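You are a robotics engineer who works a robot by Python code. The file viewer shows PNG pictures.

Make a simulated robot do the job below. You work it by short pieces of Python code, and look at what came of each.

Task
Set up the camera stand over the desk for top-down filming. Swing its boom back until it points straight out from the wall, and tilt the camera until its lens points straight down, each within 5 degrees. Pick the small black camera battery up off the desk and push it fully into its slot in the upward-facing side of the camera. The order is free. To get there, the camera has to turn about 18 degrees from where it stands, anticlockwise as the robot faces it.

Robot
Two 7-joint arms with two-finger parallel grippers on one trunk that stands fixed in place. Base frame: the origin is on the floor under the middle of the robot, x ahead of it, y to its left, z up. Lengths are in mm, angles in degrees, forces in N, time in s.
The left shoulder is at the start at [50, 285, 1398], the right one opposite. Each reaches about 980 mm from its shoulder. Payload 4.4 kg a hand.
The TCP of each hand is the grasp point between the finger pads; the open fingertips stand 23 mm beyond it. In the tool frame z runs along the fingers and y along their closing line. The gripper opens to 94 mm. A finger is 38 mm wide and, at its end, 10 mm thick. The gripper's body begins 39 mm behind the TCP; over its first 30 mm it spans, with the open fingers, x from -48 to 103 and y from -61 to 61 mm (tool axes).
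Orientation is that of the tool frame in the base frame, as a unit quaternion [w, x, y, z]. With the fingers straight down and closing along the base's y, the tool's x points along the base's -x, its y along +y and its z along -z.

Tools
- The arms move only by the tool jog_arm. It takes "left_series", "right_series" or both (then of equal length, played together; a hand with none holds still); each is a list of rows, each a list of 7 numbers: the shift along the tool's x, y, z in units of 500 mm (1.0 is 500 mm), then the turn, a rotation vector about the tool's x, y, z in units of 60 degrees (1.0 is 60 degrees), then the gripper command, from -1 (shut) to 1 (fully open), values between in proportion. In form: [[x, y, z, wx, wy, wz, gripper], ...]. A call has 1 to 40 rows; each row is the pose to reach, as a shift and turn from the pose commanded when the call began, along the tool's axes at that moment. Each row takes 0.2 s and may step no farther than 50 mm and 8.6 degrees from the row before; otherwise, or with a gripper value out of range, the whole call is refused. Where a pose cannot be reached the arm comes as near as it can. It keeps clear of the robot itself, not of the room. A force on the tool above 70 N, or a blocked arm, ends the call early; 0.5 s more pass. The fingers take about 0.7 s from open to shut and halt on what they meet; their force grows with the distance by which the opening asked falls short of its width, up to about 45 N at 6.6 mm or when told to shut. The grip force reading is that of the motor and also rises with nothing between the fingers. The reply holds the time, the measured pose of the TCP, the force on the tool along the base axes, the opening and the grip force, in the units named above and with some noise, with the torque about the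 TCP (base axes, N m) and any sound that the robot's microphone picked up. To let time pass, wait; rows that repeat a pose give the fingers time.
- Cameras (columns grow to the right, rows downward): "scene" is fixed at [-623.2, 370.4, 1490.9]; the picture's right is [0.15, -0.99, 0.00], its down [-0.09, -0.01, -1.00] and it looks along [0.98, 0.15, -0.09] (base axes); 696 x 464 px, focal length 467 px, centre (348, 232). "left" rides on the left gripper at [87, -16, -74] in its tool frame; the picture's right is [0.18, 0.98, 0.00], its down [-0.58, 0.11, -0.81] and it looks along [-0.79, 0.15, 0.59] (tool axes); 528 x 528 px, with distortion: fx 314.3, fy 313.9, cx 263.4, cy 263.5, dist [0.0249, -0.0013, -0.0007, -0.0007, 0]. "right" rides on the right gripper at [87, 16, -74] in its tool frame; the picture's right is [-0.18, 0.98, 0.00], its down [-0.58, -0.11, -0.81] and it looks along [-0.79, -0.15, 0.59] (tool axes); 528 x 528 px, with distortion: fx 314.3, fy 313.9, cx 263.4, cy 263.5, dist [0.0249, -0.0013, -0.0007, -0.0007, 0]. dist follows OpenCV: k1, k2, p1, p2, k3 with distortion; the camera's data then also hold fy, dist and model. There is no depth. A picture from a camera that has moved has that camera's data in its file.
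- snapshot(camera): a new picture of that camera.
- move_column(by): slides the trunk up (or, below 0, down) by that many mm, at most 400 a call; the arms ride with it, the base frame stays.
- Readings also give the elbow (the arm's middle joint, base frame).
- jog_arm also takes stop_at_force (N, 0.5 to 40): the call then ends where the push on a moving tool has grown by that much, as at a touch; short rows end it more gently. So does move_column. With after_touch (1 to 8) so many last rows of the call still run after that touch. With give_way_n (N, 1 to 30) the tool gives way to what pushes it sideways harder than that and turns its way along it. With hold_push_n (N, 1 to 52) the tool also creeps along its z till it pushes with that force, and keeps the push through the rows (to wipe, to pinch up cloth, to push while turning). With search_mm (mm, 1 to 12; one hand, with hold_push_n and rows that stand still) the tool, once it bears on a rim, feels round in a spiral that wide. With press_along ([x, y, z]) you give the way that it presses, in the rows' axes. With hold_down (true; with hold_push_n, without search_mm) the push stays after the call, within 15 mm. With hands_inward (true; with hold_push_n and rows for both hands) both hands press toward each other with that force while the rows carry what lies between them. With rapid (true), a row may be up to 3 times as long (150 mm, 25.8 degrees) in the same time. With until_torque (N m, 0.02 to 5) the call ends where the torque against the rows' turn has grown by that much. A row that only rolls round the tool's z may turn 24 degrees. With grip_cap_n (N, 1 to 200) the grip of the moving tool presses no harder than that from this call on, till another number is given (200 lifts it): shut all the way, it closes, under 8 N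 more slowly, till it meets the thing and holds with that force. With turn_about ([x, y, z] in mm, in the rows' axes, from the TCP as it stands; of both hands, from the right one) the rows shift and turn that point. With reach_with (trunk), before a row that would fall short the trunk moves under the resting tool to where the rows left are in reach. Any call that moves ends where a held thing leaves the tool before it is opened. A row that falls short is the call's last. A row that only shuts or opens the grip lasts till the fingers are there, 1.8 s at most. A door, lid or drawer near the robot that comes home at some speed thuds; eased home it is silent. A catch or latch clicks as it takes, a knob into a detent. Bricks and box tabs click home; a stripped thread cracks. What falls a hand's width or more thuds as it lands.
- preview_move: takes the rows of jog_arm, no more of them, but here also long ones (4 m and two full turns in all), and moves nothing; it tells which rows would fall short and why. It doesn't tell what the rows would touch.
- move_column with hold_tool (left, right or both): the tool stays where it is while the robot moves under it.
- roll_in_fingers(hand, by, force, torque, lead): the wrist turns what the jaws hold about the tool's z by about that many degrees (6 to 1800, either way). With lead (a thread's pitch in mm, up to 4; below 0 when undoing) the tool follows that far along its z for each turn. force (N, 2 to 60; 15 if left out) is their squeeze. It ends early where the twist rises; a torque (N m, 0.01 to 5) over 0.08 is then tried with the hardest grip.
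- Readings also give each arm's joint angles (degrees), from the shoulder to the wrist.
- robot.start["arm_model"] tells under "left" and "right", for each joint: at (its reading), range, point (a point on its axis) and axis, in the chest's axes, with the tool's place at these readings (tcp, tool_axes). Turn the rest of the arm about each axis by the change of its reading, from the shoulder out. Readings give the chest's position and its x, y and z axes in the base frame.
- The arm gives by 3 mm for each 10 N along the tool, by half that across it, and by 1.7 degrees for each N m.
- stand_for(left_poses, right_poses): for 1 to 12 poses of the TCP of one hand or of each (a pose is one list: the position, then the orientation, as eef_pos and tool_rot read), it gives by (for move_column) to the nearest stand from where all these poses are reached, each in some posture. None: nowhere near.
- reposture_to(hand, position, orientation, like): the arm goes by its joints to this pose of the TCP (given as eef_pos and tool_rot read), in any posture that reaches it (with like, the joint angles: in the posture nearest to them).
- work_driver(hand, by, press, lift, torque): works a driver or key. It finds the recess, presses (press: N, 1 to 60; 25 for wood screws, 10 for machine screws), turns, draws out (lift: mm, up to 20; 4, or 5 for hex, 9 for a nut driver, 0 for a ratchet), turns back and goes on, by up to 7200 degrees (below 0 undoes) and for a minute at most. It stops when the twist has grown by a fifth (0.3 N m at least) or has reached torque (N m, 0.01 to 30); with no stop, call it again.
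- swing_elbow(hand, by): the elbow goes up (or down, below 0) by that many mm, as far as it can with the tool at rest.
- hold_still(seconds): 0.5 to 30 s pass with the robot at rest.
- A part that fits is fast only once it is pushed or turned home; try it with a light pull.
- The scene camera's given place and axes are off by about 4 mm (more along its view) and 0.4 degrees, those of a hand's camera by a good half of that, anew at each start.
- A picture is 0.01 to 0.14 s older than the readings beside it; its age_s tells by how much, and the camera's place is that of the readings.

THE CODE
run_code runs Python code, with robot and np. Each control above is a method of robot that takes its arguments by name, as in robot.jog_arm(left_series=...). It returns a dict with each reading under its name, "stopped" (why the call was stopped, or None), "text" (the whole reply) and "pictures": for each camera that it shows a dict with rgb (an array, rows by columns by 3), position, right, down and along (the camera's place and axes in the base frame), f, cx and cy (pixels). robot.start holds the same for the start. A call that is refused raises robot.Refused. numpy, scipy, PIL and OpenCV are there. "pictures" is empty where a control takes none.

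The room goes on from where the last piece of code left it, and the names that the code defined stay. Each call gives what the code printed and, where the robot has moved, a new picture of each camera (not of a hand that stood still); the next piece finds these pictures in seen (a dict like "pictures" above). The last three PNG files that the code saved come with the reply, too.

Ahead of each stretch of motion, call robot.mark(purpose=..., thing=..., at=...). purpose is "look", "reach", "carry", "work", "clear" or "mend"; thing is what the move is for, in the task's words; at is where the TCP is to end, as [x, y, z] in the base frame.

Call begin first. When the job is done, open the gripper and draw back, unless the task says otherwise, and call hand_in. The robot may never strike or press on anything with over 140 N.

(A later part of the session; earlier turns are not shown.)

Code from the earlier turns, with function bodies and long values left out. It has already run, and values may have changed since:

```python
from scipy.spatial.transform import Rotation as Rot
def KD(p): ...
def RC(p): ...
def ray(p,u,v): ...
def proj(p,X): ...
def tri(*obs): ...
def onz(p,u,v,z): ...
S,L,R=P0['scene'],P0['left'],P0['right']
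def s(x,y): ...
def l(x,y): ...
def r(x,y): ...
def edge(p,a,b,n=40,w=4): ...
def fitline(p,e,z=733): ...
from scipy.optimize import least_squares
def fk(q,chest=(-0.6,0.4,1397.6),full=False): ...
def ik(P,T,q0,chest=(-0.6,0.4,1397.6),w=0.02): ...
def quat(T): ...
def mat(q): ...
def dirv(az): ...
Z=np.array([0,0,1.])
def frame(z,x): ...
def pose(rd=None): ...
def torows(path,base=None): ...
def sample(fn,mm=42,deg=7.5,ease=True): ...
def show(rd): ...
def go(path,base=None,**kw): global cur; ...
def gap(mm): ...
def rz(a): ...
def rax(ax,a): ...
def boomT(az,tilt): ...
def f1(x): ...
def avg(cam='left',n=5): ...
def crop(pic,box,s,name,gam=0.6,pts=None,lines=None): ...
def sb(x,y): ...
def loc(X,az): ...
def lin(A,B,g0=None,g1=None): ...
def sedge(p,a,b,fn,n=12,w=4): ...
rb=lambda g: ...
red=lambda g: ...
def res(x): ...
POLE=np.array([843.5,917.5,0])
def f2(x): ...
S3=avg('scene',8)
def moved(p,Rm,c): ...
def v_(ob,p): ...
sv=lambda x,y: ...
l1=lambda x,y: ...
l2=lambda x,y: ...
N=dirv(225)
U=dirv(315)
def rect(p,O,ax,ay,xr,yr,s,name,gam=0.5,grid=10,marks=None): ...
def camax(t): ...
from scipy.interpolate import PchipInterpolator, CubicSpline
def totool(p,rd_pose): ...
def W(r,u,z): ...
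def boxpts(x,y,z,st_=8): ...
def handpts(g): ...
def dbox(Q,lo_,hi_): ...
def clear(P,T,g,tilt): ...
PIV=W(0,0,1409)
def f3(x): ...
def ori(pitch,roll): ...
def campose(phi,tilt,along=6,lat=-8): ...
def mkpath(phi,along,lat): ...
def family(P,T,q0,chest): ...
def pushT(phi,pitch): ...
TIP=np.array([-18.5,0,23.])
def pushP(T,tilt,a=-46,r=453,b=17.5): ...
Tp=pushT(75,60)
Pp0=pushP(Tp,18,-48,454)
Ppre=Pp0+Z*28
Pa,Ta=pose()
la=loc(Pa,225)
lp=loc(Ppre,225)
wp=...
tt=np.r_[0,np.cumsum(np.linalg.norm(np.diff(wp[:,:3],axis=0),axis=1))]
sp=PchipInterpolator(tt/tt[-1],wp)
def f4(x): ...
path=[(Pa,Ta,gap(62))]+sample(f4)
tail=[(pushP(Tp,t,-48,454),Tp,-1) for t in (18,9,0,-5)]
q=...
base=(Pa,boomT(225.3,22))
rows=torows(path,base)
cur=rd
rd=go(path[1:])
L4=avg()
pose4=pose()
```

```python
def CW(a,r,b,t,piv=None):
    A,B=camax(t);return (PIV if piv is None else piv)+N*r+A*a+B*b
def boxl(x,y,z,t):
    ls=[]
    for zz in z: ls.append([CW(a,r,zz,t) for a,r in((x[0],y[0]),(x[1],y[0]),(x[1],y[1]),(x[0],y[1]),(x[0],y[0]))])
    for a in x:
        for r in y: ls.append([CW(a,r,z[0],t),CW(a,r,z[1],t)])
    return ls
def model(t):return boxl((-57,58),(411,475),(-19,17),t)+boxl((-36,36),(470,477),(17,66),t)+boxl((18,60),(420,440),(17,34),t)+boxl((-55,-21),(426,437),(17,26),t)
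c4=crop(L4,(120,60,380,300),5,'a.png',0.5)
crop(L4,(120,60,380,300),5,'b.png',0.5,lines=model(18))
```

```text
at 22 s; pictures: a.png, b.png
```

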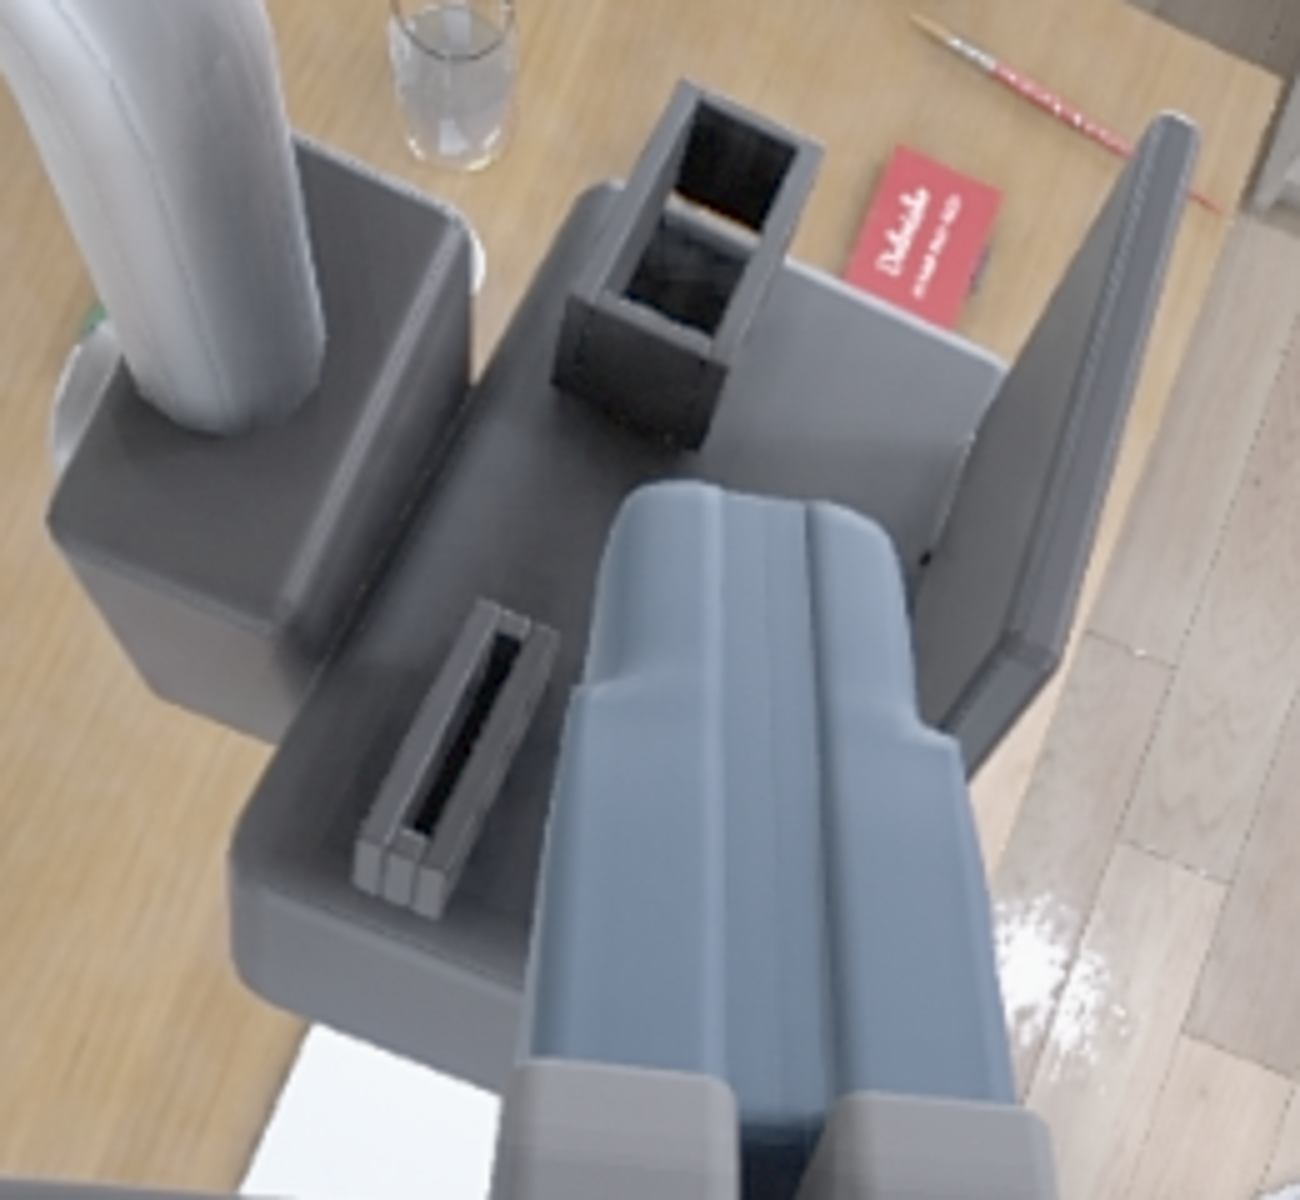

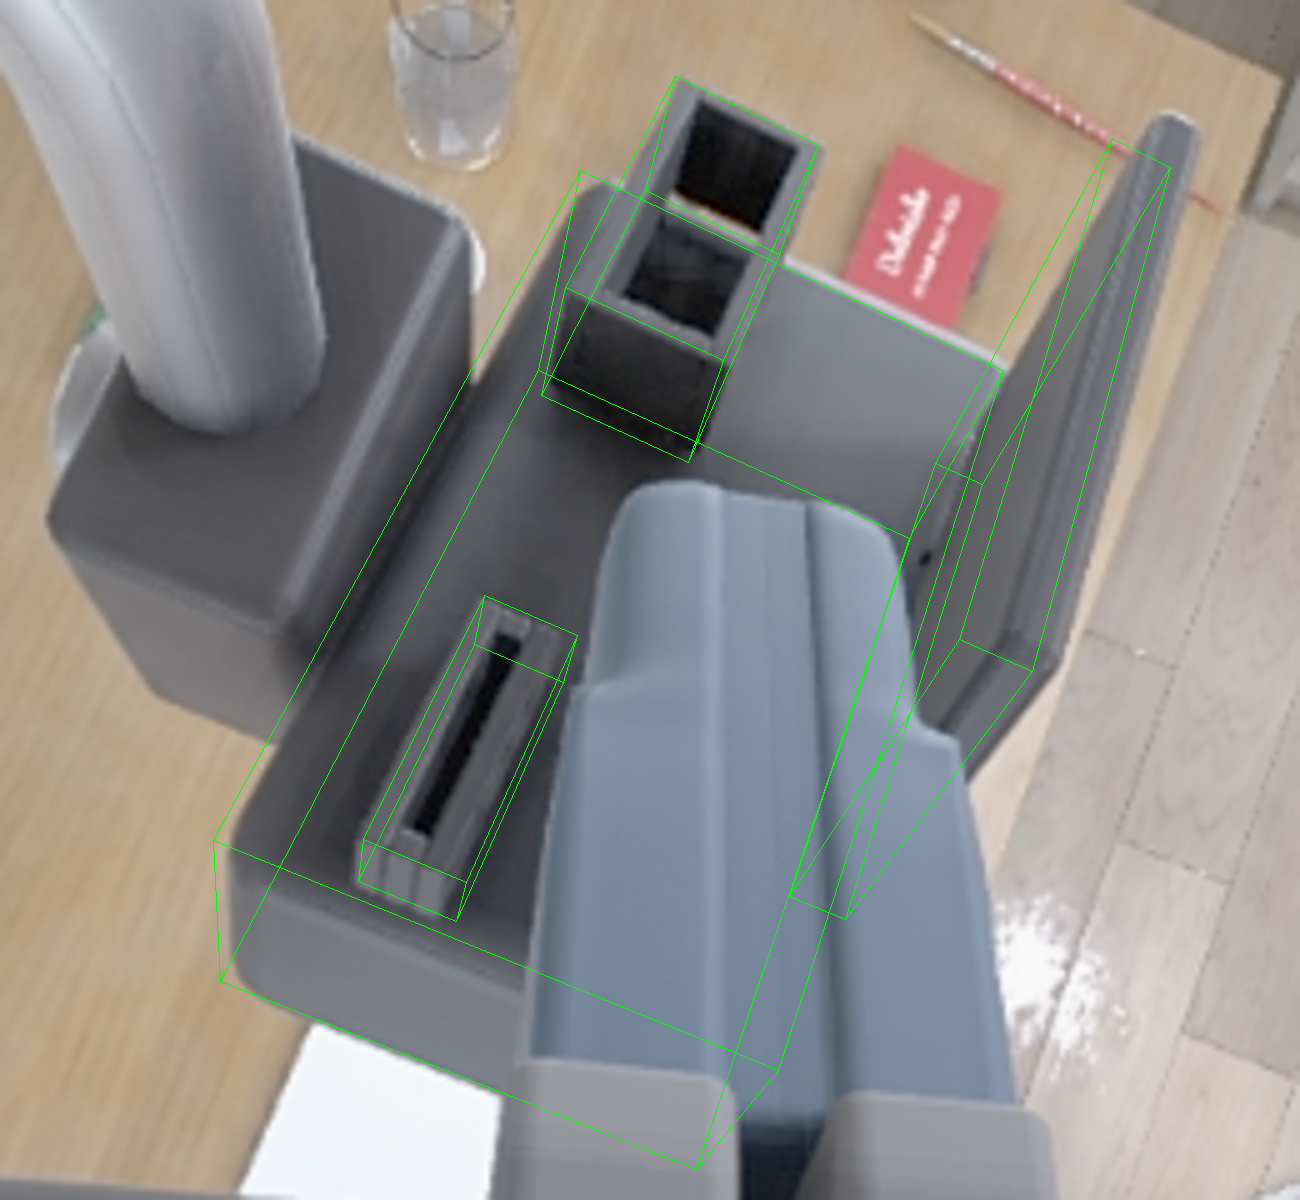

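```python
def camloc(X,t,piv=None):
    A,B=camax(t);d=X-(PIV if piv is None else piv);return np.array([d@A,d@N,d@B])
M4={'rimLB':(571,294),'rimRB':(684,79),'rimRF':(823,147),'rimLF':(729,368),'botLB':(553,381),'botLF':(699,450),'cardRB':(478,601),'cardRF':(560,631),'scrR':(1198,125),'scrL':(1060,665)}
M1={'rimLB':(751,586),'rimRB':(1060,640),'rimRF':(1037,787),'rimLF':(740,743),'botLB':(722,585),'botLF':(712,737),'cardRB':(415,572),'cardRF':(408,648),'scrR':(950,1102),'scrL':(325,1062)}
for k in M4:
    X,e=tri(c4(*M4[k]),l1(*M1[k]));print(k,camloc(X,18),e)
Pa,Ta=pose()
path=sample(lin((Pa,Ta),(pushP(Tp,18,-48,454),Tp),-1),mm=10,ease=False)+[(pushP(Tp,t,-48,454),Tp,-1) for t in (15,12,9,6,3,1)]
robot.mark(purpose="work",thing="camera",at=path[-1][0].tolist())
rd=go(path,stop_at_force=35)
L5=avg();pose5=pose();print(loc(pose5[0],225),loc(path[-1][0],225),np.degrees(Rot.from_matrix(pose5[1].T@Tp).as_rotvec()))
c5=crop(L5,(100,0,360,260),5,'a.png',0.5)
crop(L5,(100,0,360,260),5,'b.png',0.5,lines=model(1))
```

```text
rimLB [ 15.6  421.11  35.6 ] [0.17 0.17]
rimRB [ 58.49 420.88  35.11] [0.53 0.53]
rimRF [ 58.87 440.13  34.77] [0.55 0.55]
rimLF [ 17.24 440.42  33.94] [0.46 0.46]
botLB [ 15.59 421.5   22.48] [0.08 0.08]
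botLF [ 17.32 440.74  20.33] [0.01 0.01]
cardRB [-23.35 426.28  27.85] [0.4 0.4]
cardRF [-23.53 435.34  28.84] [0.08 0.08]
scrR [ 38.84 476.97  69.33] [0.71 0.71]
scrL [-34.59 478.7   66.51] [0.36 0.36]
{'stopped': None, 'time_s': 24.7, 'left_eef_pos': [479.8, 636.1, 1458.0], 'left_tool_rot': [0.13, 0.834, -0.224, 0.487], 'left_wrist_force': [-0.2, 1.8, 8.6], 'left_torque': [-0.03, -0.05, 0.05], 'left_finger_gap': 0.0, 'left_gripper_force': 29.8, 'left_joint angles': [58.4, 107.0, -47.4, 103.2, -43.7, 48.2, -40.4], 'left_elbow': [-34.6, 691.9, 1465.7], "left joints allow a turn about the tool's z of": [140.0, -280.0], 'chest position': [-0.6, -0.9, 1398.5]}
["left joints allow a turn about the tool's z of: [140.0, -280.0]"]
[ 456.15  -58.19 1458.  ] [ 456.76  -57.99 1454.86] [-0.02 -0.54 -0.08]
at 25 s; pictures: scene, left, a.png, b.png
```

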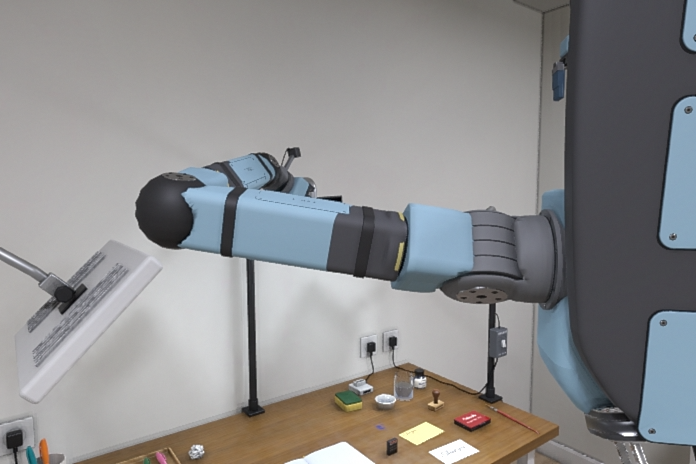

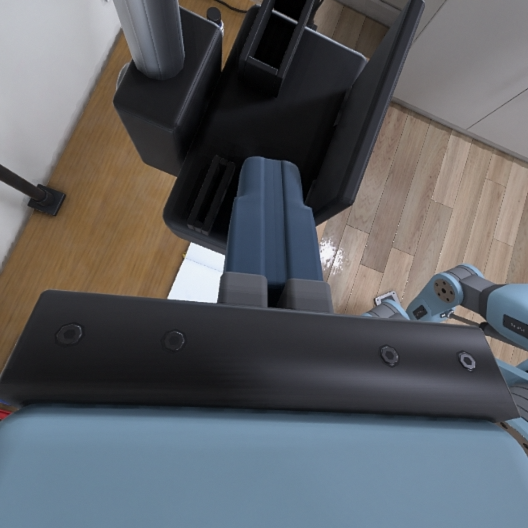

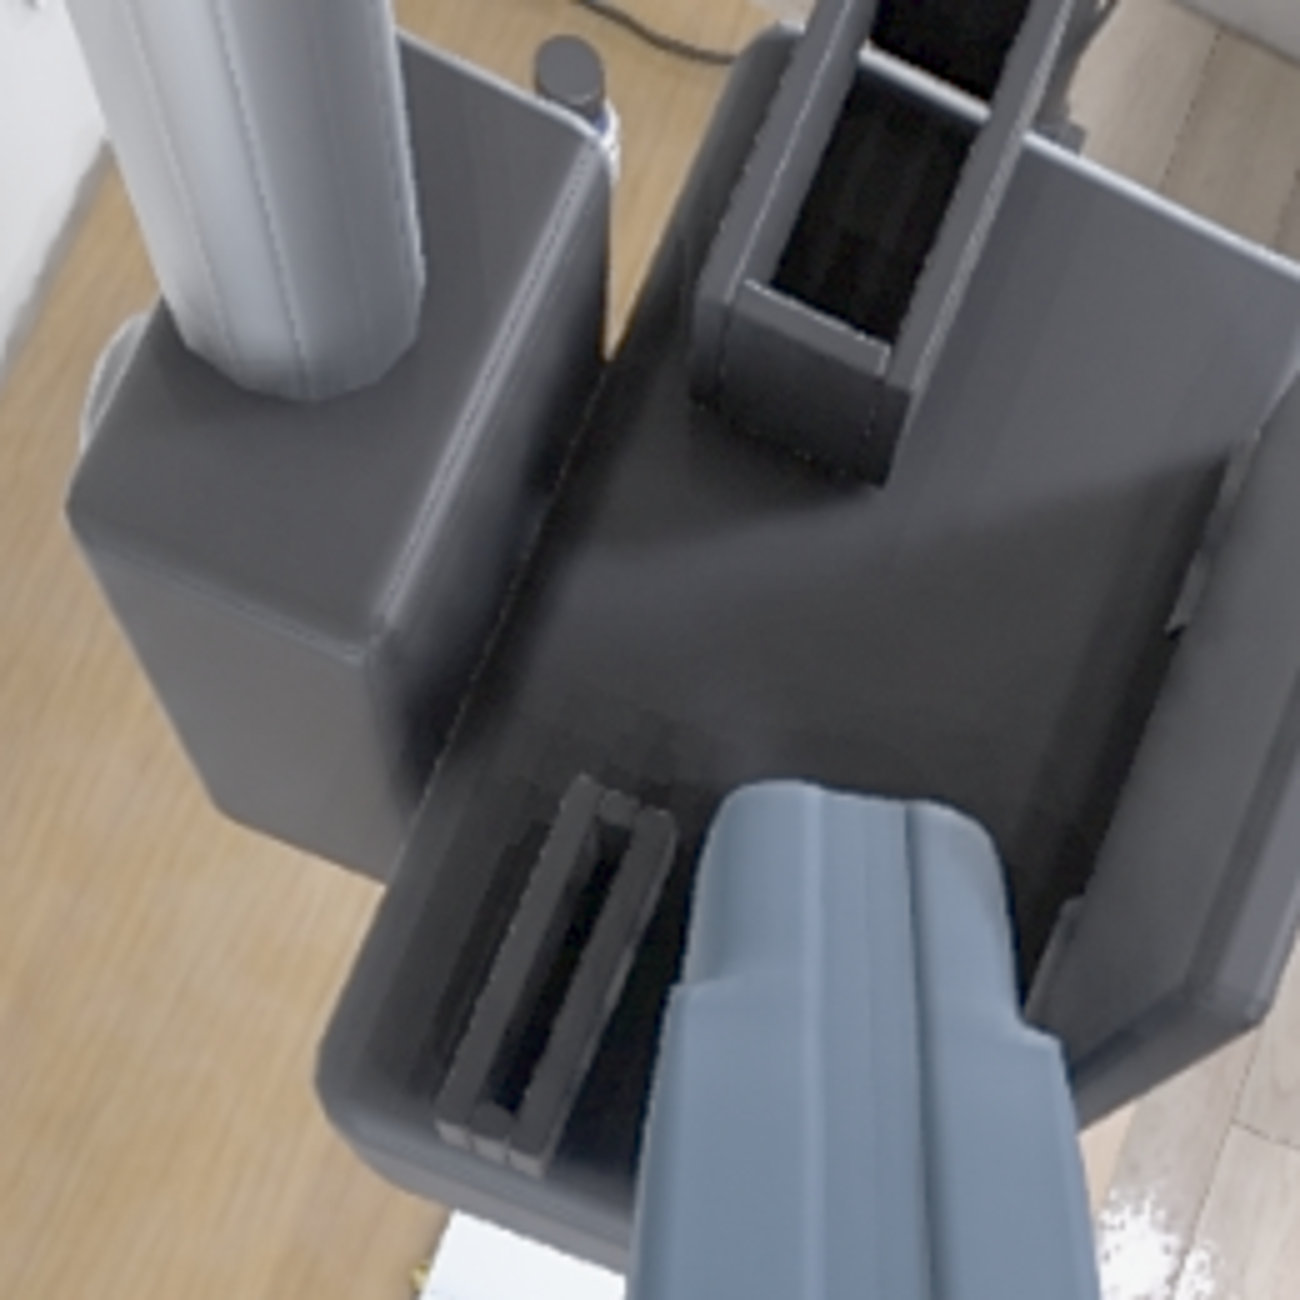

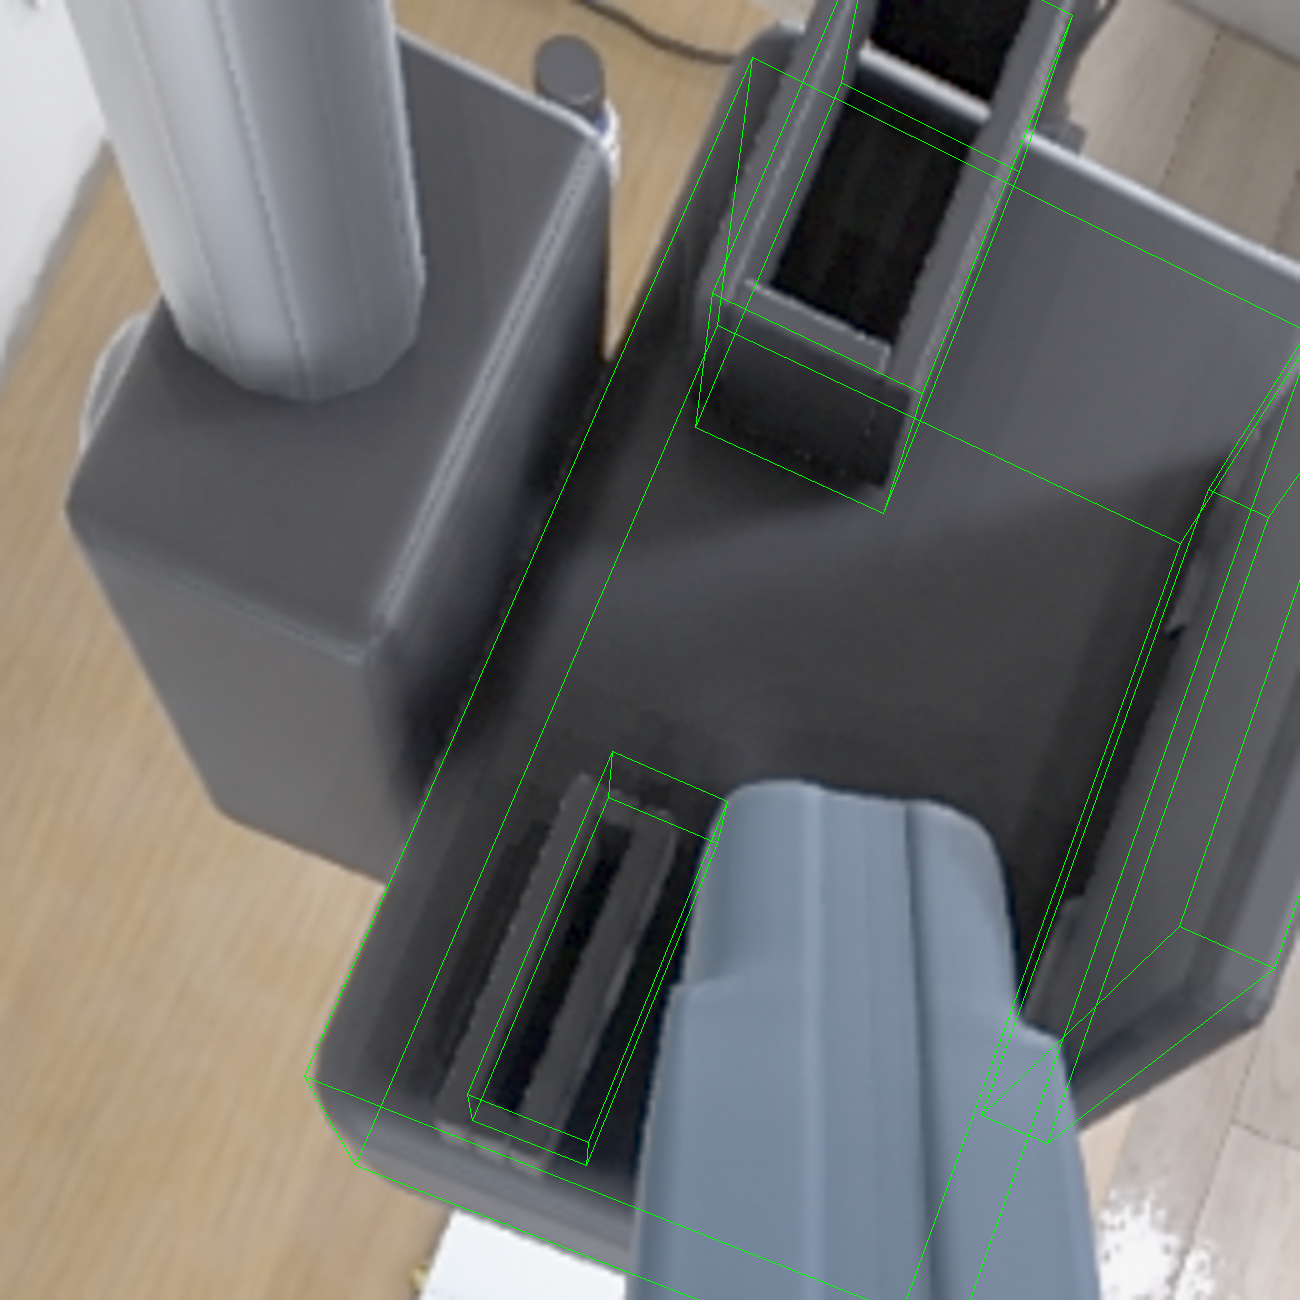

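```python
S5=avg('scene',8)
c5s=crop(S5,(305,180,355,215),20,'a.png',0.6,lines=[[CW(-36,477,68,0),CW(36,477,68,0)]])
c5b=crop(L5,(280,0,450,230),5,'b.png',0.5)
M5={'rimLB':(697,294),'rimLF':(912,394),'botLB':(689,398),'botLF':(884,487),'cardRB':(579,774),'cardRF':(676,817),'scrL':(1262,1020)}
Xs={k:camloc(tri(c4(*M4[k]),l1(*M1[k]))[0],18) for k in M4}
def res(x):
    out=[]
    for k in M5:
        X=CW(*Xs[k],x[0],PIV+Z*x[1]+U*x[3])-(Z*x[1]+U*x[3])@np.array(camax(18)).T@np.array(camax(x[0]))
        X=X+U*x[2]+N*x[4]
        out+=list(proj(L5,X)[0]-np.array(c5(*M5[k])[1:]))
    return out+[x[1]/4,x[2]/1.5,x[3]/1.5,x[4]]
r_=least_squares(res,[0,0,0,0,0],loss='soft_l1');print(r_.x,r_.fun)
lum=lambda g:g.mean(2)**.5
e=sedge(S5,(326,195.5),(340,196),lum,8,2.5);X=[]
for u,v in e:
    o,d=ray(S5,u,v);t=(476-(o-POLE)@N)/(d@N);X.append(loc(o+d*t,225))
X=np.array(X);print(X,np.degrees(np.arctan(np.polyfit(X[:,1],X[:,2],1)[0])))
```

```text
[-3.67  2.43  0.07 -3.7  -1.37] [-0.39  0.81 -0.71 -0.12  0.39  0.26  0.11 -0.38  1.21  0.53  1.1  -0.19 -0.75 -0.44  0.61  0.05 -2.47 -1.37]
[[ 476.    -13.79 1471.18]
 [ 476.     -7.85 1472.23]
 [ 476.     -1.88 1473.21]
 [ 476.      4.08 1473.18]
 [ 476.     10.08 1473.14]
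 [ 476.     16.11 1472.97]
 [ 476.     22.19 1473.04]
 [ 476.     28.32 1473.33]] 2.0785183488138403
at 25 s; pictures: a.png, b.png
```

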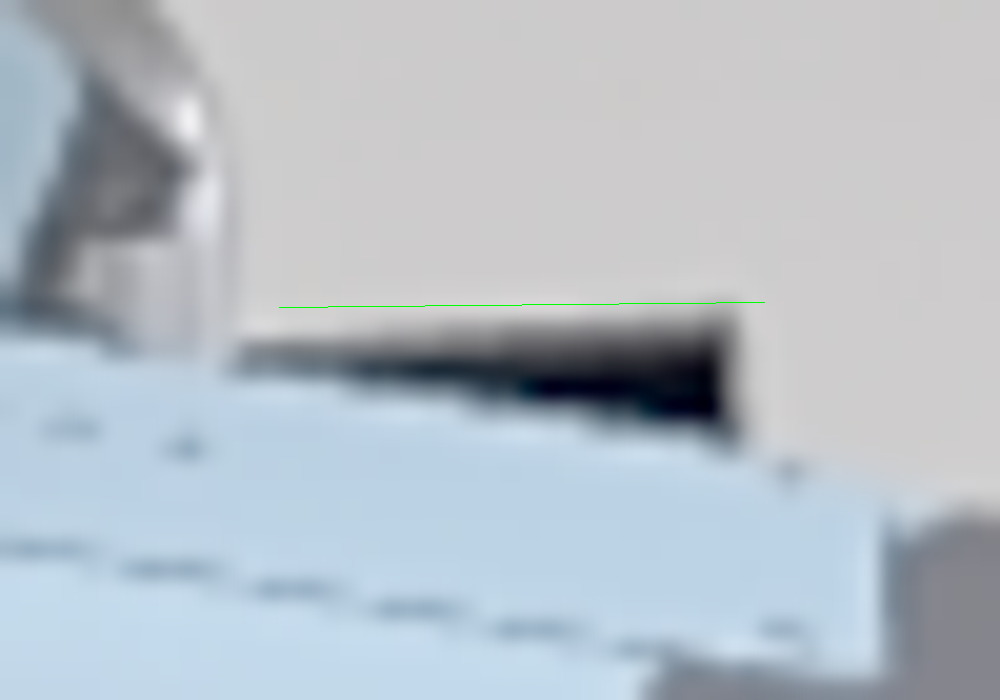

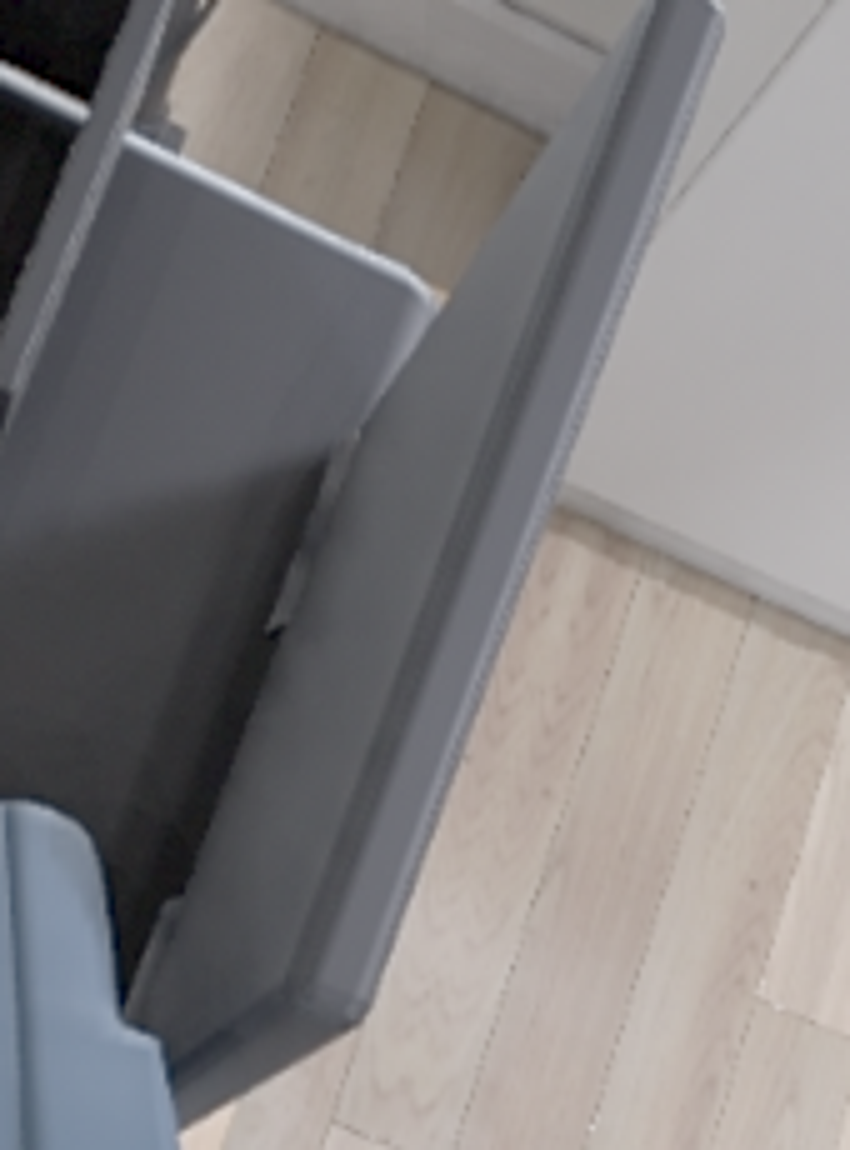

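```python
Pa,Ta=pose()
Pup=Pa+Z*62+N*6-U*4
path=sample(lin((Pa,Ta),(Pup,Tp),-1),mm=35)
print([min(clear(P,T,g,-2).values()) for P,T,g in path],[clear(P,T,g,-2)['screen'] for P,T,g in path])
crop(S3,(255,105,335,200),12,'c.png',0.6)
crop(S,(370,0,470,75),10,'b.png',0.6)
```

```text
[5, 3, 12, 20] [5, 3, 12, 20]
at 25 s; pictures: c.png, b.png
```

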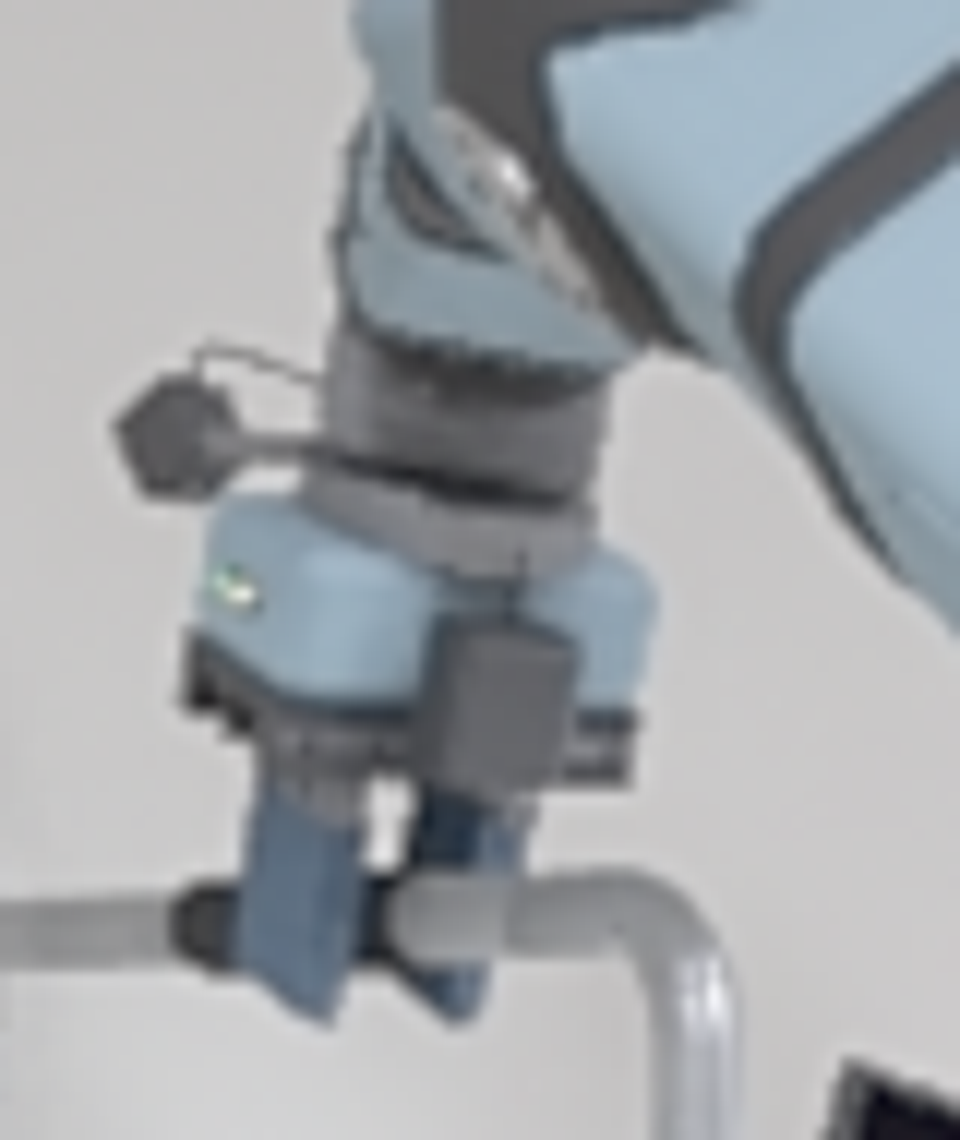

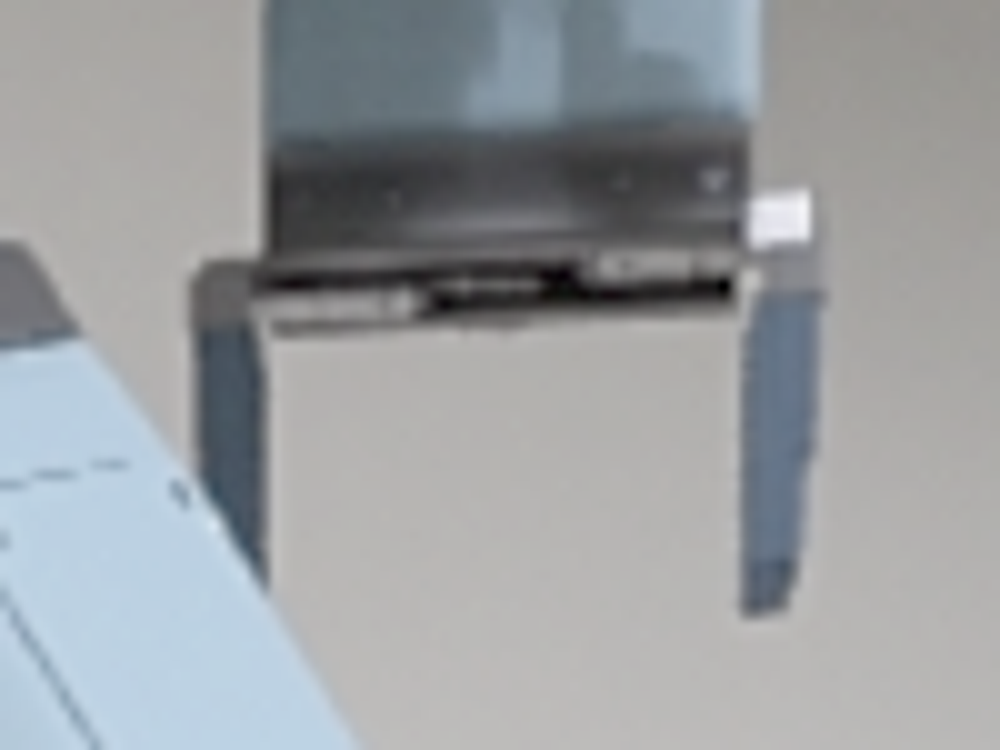

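```python
Pup=Pa+Z*62-U*14
path=sample(lin((Pa,Ta),(Pup,Tp),-1),mm=35)
print([clear(P,T,g,-2)['screen'] for P,T,g in path])
robot.mark(purpose="clear",thing="camera",at=Pup.tolist())
rd=go(path)
L6=avg();pose6=pose()
c6=crop(L6,(130,0,370,260),5,'a.png',0.5)
```

```text
[6, 8, 20, 27]
{'stopped': None, 'time_s': 25.9, 'left_eef_pos': [472.0, 645.5, 1516.3], 'left_tool_rot': [0.13, 0.84, -0.223, 0.477], 'left_wrist_force': [0.7, -0.5, 0.1], 'left_torque': [0.01, 0.02, -0.02], 'left_finger_gap': 0.0, 'left_gripper_force': 29.2, 'left_joint angles': [56.7, 105.6, -37.1, 99.2, -46.6, 57.4, -34.5], 'left_elbow': [-26.3, 693.7, 1467.3], "left joints allow a turn about the tool's z of": [140.0, -270.0], 'chest position': [-0.7, 0.8, 1396.0]}
["left joints allow a turn about the tool's z of: [140.0, -270.0]"]
at 26 s; pictures: scene, left, a.png
```

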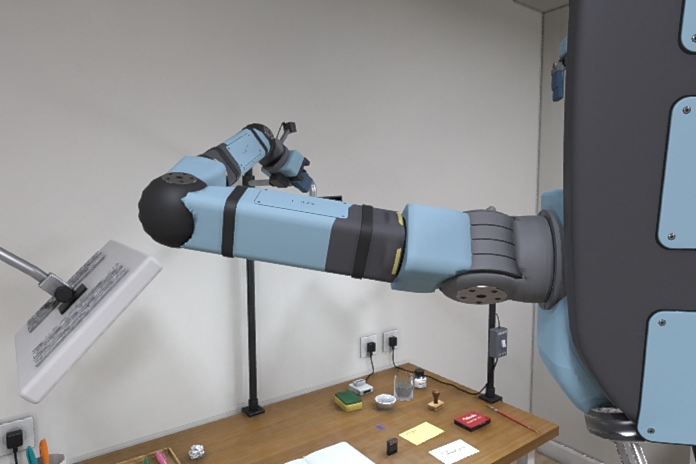

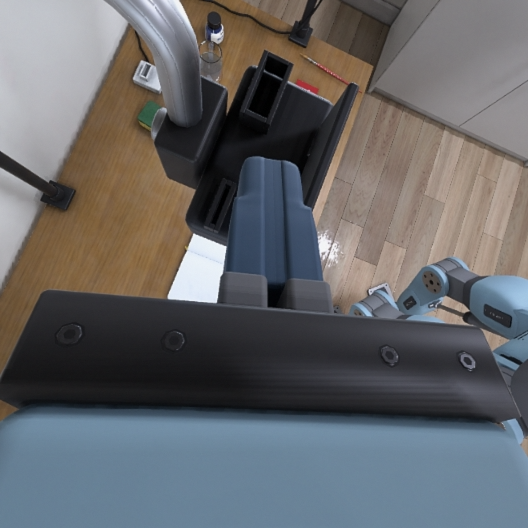

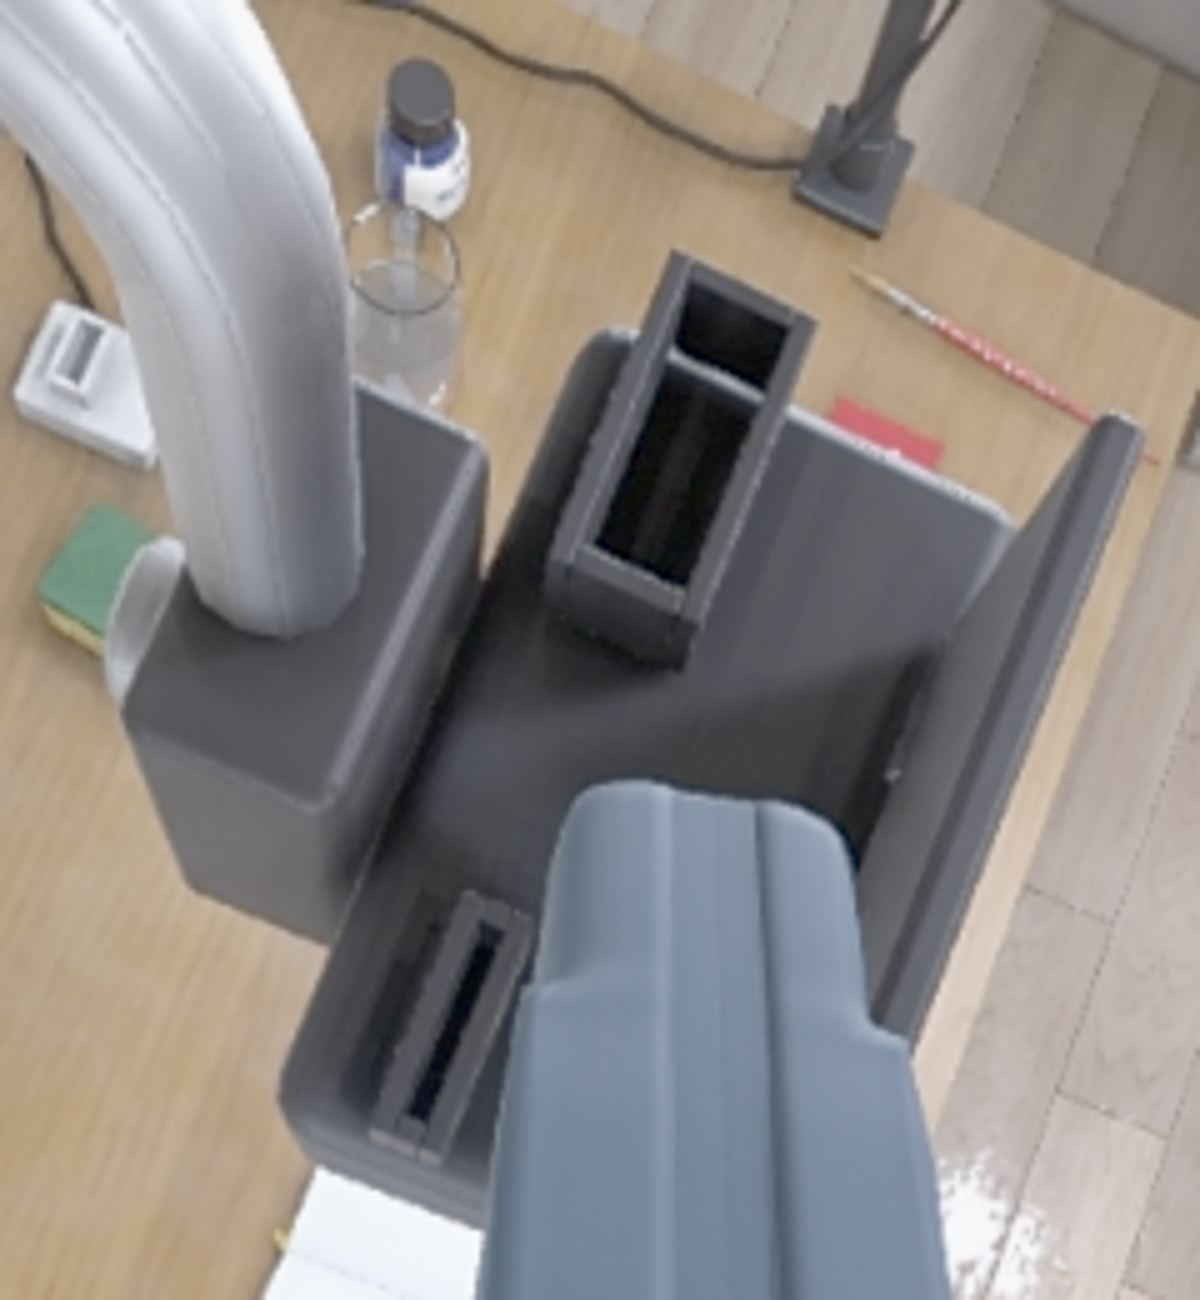

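```python
Pa,Ta=pose();la=loc(Pa,225)
BAT=np.array([668,437,780.]);lb=loc(BAT,225);print(lb)
Tb=pushT(90,-15);Pb=BAT+Z*85+U*5;lp=loc(Pb,225)
wp=np.array([[*la,75,60,-1],[555,-65,1505,78,52,-1],[600,20,1330,84,25,-.6],[560,160,1050,90,-5,-.2],[*lp,90,-15,gap(45)]])
tt=np.r_[0,np.cumsum(np.linalg.norm(np.diff(wp[:,:3],axis=0),axis=1))];sp=PchipInterpolator(tt/tt[-1],wp)
def f5(x):
    w=sp(x);return W(*w[:3]),pushT(w[3],w[4]),float(np.clip(w[5],-1,1))
path=sample(f5)
tail=sample(lin((Pb,Tb),(BAT,Tb),gap(45)))
q=np.array(cur['left_joint angles'])
for P,T,g in (path+tail)[:45]:
    q,e=ik(P,T,q);c_=clear(P,T,g,-2);k=min(c_,key=c_.get);print(loc(P,225).round(),round(g,2),q.round(),round(e,1),k,c_[k],fk(q,full=True)[2][3].round())
print(len(path),robot.preview_move(left_series=torows(path+tail))['text'])
```

```text
[463.86 215.67 780.  ]
[ 469.  -70. 1516.] -1.0 [ 58. 107. -38. 101. -46.  56. -35.] 0.0 screen 23 [ -37.  690. 1471.]
[ 499.  -70. 1515.] -1.0 [ 59. 110. -39. 106. -45.  56. -33.] 0.0 screen 28 [ -57.  683. 1481.]
[ 538.  -67. 1510.] -1.0 [ 59. 114. -40. 112. -44.  57. -31.] 0.0 screen 50 [ -80.  674. 1493.]
[ 567.  -59. 1492.] -0.98 [ 57. 116. -38. 116. -46.  59. -29.] 0.0 screen 73 [ -86.  669. 1505.]
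[ 581.  -43. 1459.] -0.9 [ 53. 115. -37. 119. -50.  59. -26.] 0.0 screen 57 [ -75.  670. 1513.]
[ 590.  -26. 1424.] -0.81 [ 48. 114. -35. 122. -55.  59. -23.] 0.0 screen 50 [ -57.  675. 1516.]
[ 596.   -9. 1388.] -0.73 [ 43. 111. -33. 124. -61.  60. -19.] 0.0 screen 50 [ -33.  682. 1511.]
[ 599.    9. 1353.] -0.65 [ 37. 106. -30. 125. -68.  62. -14.] 0.0 body 52 [  -2.  691. 1494.]
[ 600.   26. 1317.] -0.58 [ 33.  99. -27. 125. -76.  68.  -9.] 0.0 body 55 [  34.  702. 1454.]
[ 598.   45. 1282.] -0.52 [ 33.  89. -27. 124. -85.  77.  -6.] 0.0 body 62 [  72.  705. 1395.]
[ 596.   63. 1247.] -0.46 [ 35.  81. -30. 122. -92.  84.  -5.] 0.0 body 61 [ 107.  699. 1346.]
[ 591.   82. 1212.] -0.41 [ 37.  75. -34. 119. -98.  89.  -5.] 0.0 body 57 [ 136.  687. 1309.]
[ 586.  100. 1177.] -0.36 [  38.   69.  -38.  116. -103.   92.   -5.] 0.0 body 52 [ 162.  673. 1280.]
[ 580.  118. 1142.] -0.31 [  39.   64.  -42.  112. -108.   95.   -6.] 0.0 lens 56 [ 185.  657. 1256.]
[ 573.  135. 1107.] -0.26 [  40.   60.  -45.  107. -112.   96.   -8.] 0.0 lens 58 [ 205.  641. 1236.]
[ 565.  151. 1072.] -0.22 [  41.   56.  -48.  102. -116.   97.   -9.] 0.0 lens 85 [ 223.  624. 1218.]
[ 556.  166. 1036.] -0.19 [  41.   52.  -51.   96. -119.   96.  -11.] 0.0 lens 121 [ 239.  606. 1202.]
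[ 543.  179. 1000.] -0.15 [  42.   48.  -53.   90. -122.   95.  -13.] 0.0 lens 159 [ 255.  587. 1189.]
[527. 191. 966.] -0.12 [  43.   44.  -55.   82. -124.   94.  -16.] 0.0 lens 196 [ 271.  567. 1178.]
[508. 201. 933.] -0.09 [  44.   40.  -57.   73. -126.   92.  -19.] 0.0 lens 234 [ 289.  545. 1169.]
[488. 211. 900.] -0.07 [  46.   36.  -59.   63. -127.   89.  -23.] 0.0 lens 269 [ 308.  518. 1162.]
[472. 218. 876.] -0.05 [  47.   32.  -60.   54. -128.   86.  -27.] 0.0 lens 295 [ 324.  495. 1158.]
[464. 221. 865.] -0.04 [  48.   30.  -60.   49. -129.   85.  -29.] 0.0 lens 307 [ 333.  482. 1157.]
[464. 220. 856.] -0.04 [  48.   30.  -60.   48. -129.   84.  -29.] 0.0 lens 315 [ 334.  477. 1154.]
[464. 219. 836.] -0.04 [  48.   28.  -60.   44. -129.   81.  -31.] 0.0 lens 331 [ 336.  466. 1149.]
[464. 217. 809.] -0.04 [  47.   25.  -61.   38. -129.   78.  -33.] 0.0 lens 354 [ 342.  447. 1142.]
[464. 216. 789.] -0.04 [  48.   22.  -61.   32. -130.   75.  -35.] 0.0 lens 371 [ 348.  429. 1138.]
[464. 216. 780.] -0.04 [  48.   21.  -61.   28. -130.   73.  -36.] 0.0 lens 379 [ 351.  419. 1137.]
23 every row is in reach
at 26 s; pictures: scene
```

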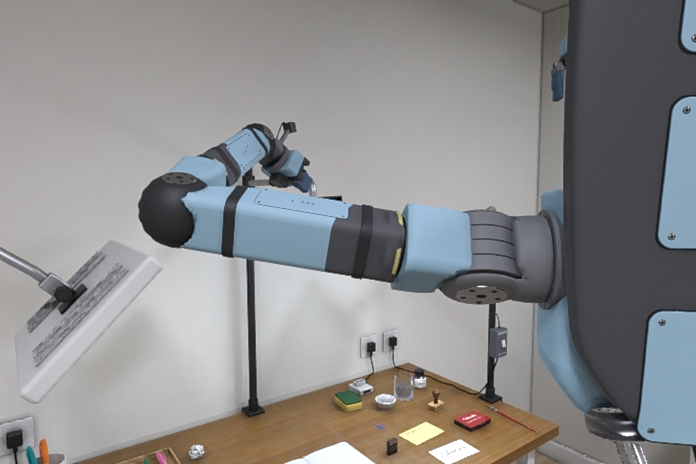

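```python
Pb=BAT-Tb[:,2]*62;lp=loc(Pb,225)
wp[-1,:3]=lp
tt=np.r_[0,np.cumsum(np.linalg.norm(np.diff(wp[:,:3],axis=0),axis=1))];sp=PchipInterpolator(tt/tt[-1],wp)
path=sample(f5)
print(robot.preview_move(left_series=torows(path))['text'])
robot.mark(purpose="reach",thing="camera battery",at=BAT.tolist())
rd=go(path)
L7=avg();pose7=pose();S7=avg('scene',10)
print(loc(pose7[0],225),np.degrees(Rot.from_matrix(pose7[1].T@Tb).as_rotvec()))
```

```text
every row is in reach
{'stopped': None, 'time_s': 31.1, 'left_eef_pos': [679.2, 425.1, 840.6], 'left_tool_rot': [-0.05, 0.916, -0.379, -0.12], 'left_wrist_force': [0.3, -0.1, 0.4], 'left_torque': [0.01, -0.01, -0.02], 'left_finger_gap': 45.0, 'left_gripper_force': 0.1, 'left_joint angles': [47.4, 25.7, -56.5, 42.2, -132.6, 82.4, -31.8], 'left_elbow': [339.8, 454.7, 1145.3], "left joints allow a turn about the tool's z of": [140.0, -210.0], 'chest position': [-1.1, 0.9, 1396.5]}
["left joints allow a turn about the tool's z of: [140.0, -210.0]"]
[464.36 232.   840.6 ] [-0.03 -0.06  0.05]
at 31 s; pictures: scene, left
```

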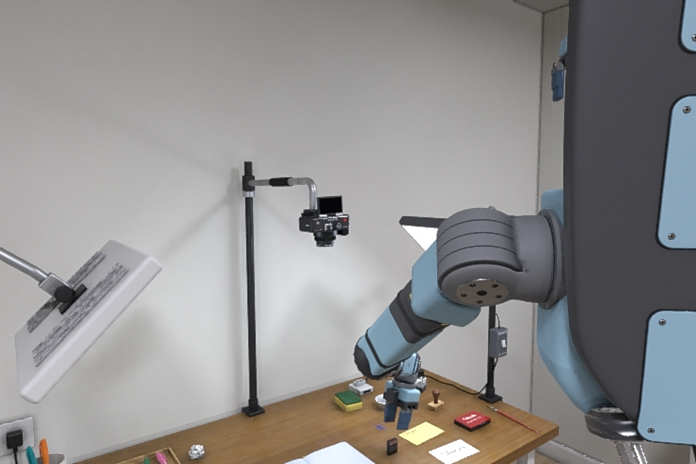

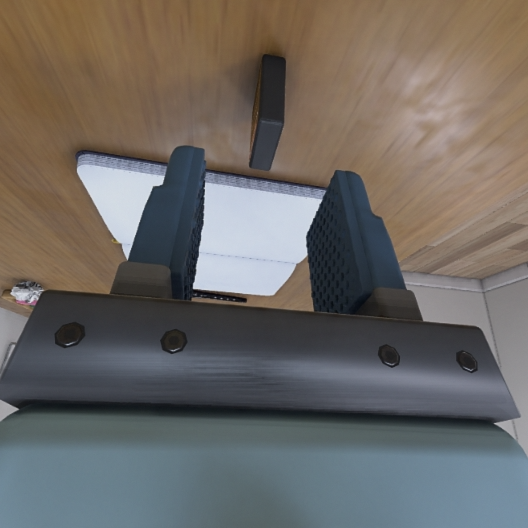

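```python
c7=crop(L7,(220,40,320,180),9,'a.png',0.55)
A,B=camax(0)
rect(S7,POLE+N*475+Z*1410,A,B,(-110,80),(-80,80),6,'b.png')
c7s=crop(S7,(372,427,412,464),20,'c.png',0.7)
```

```text
at 31 s; pictures: a.png, b.png, c.png
```

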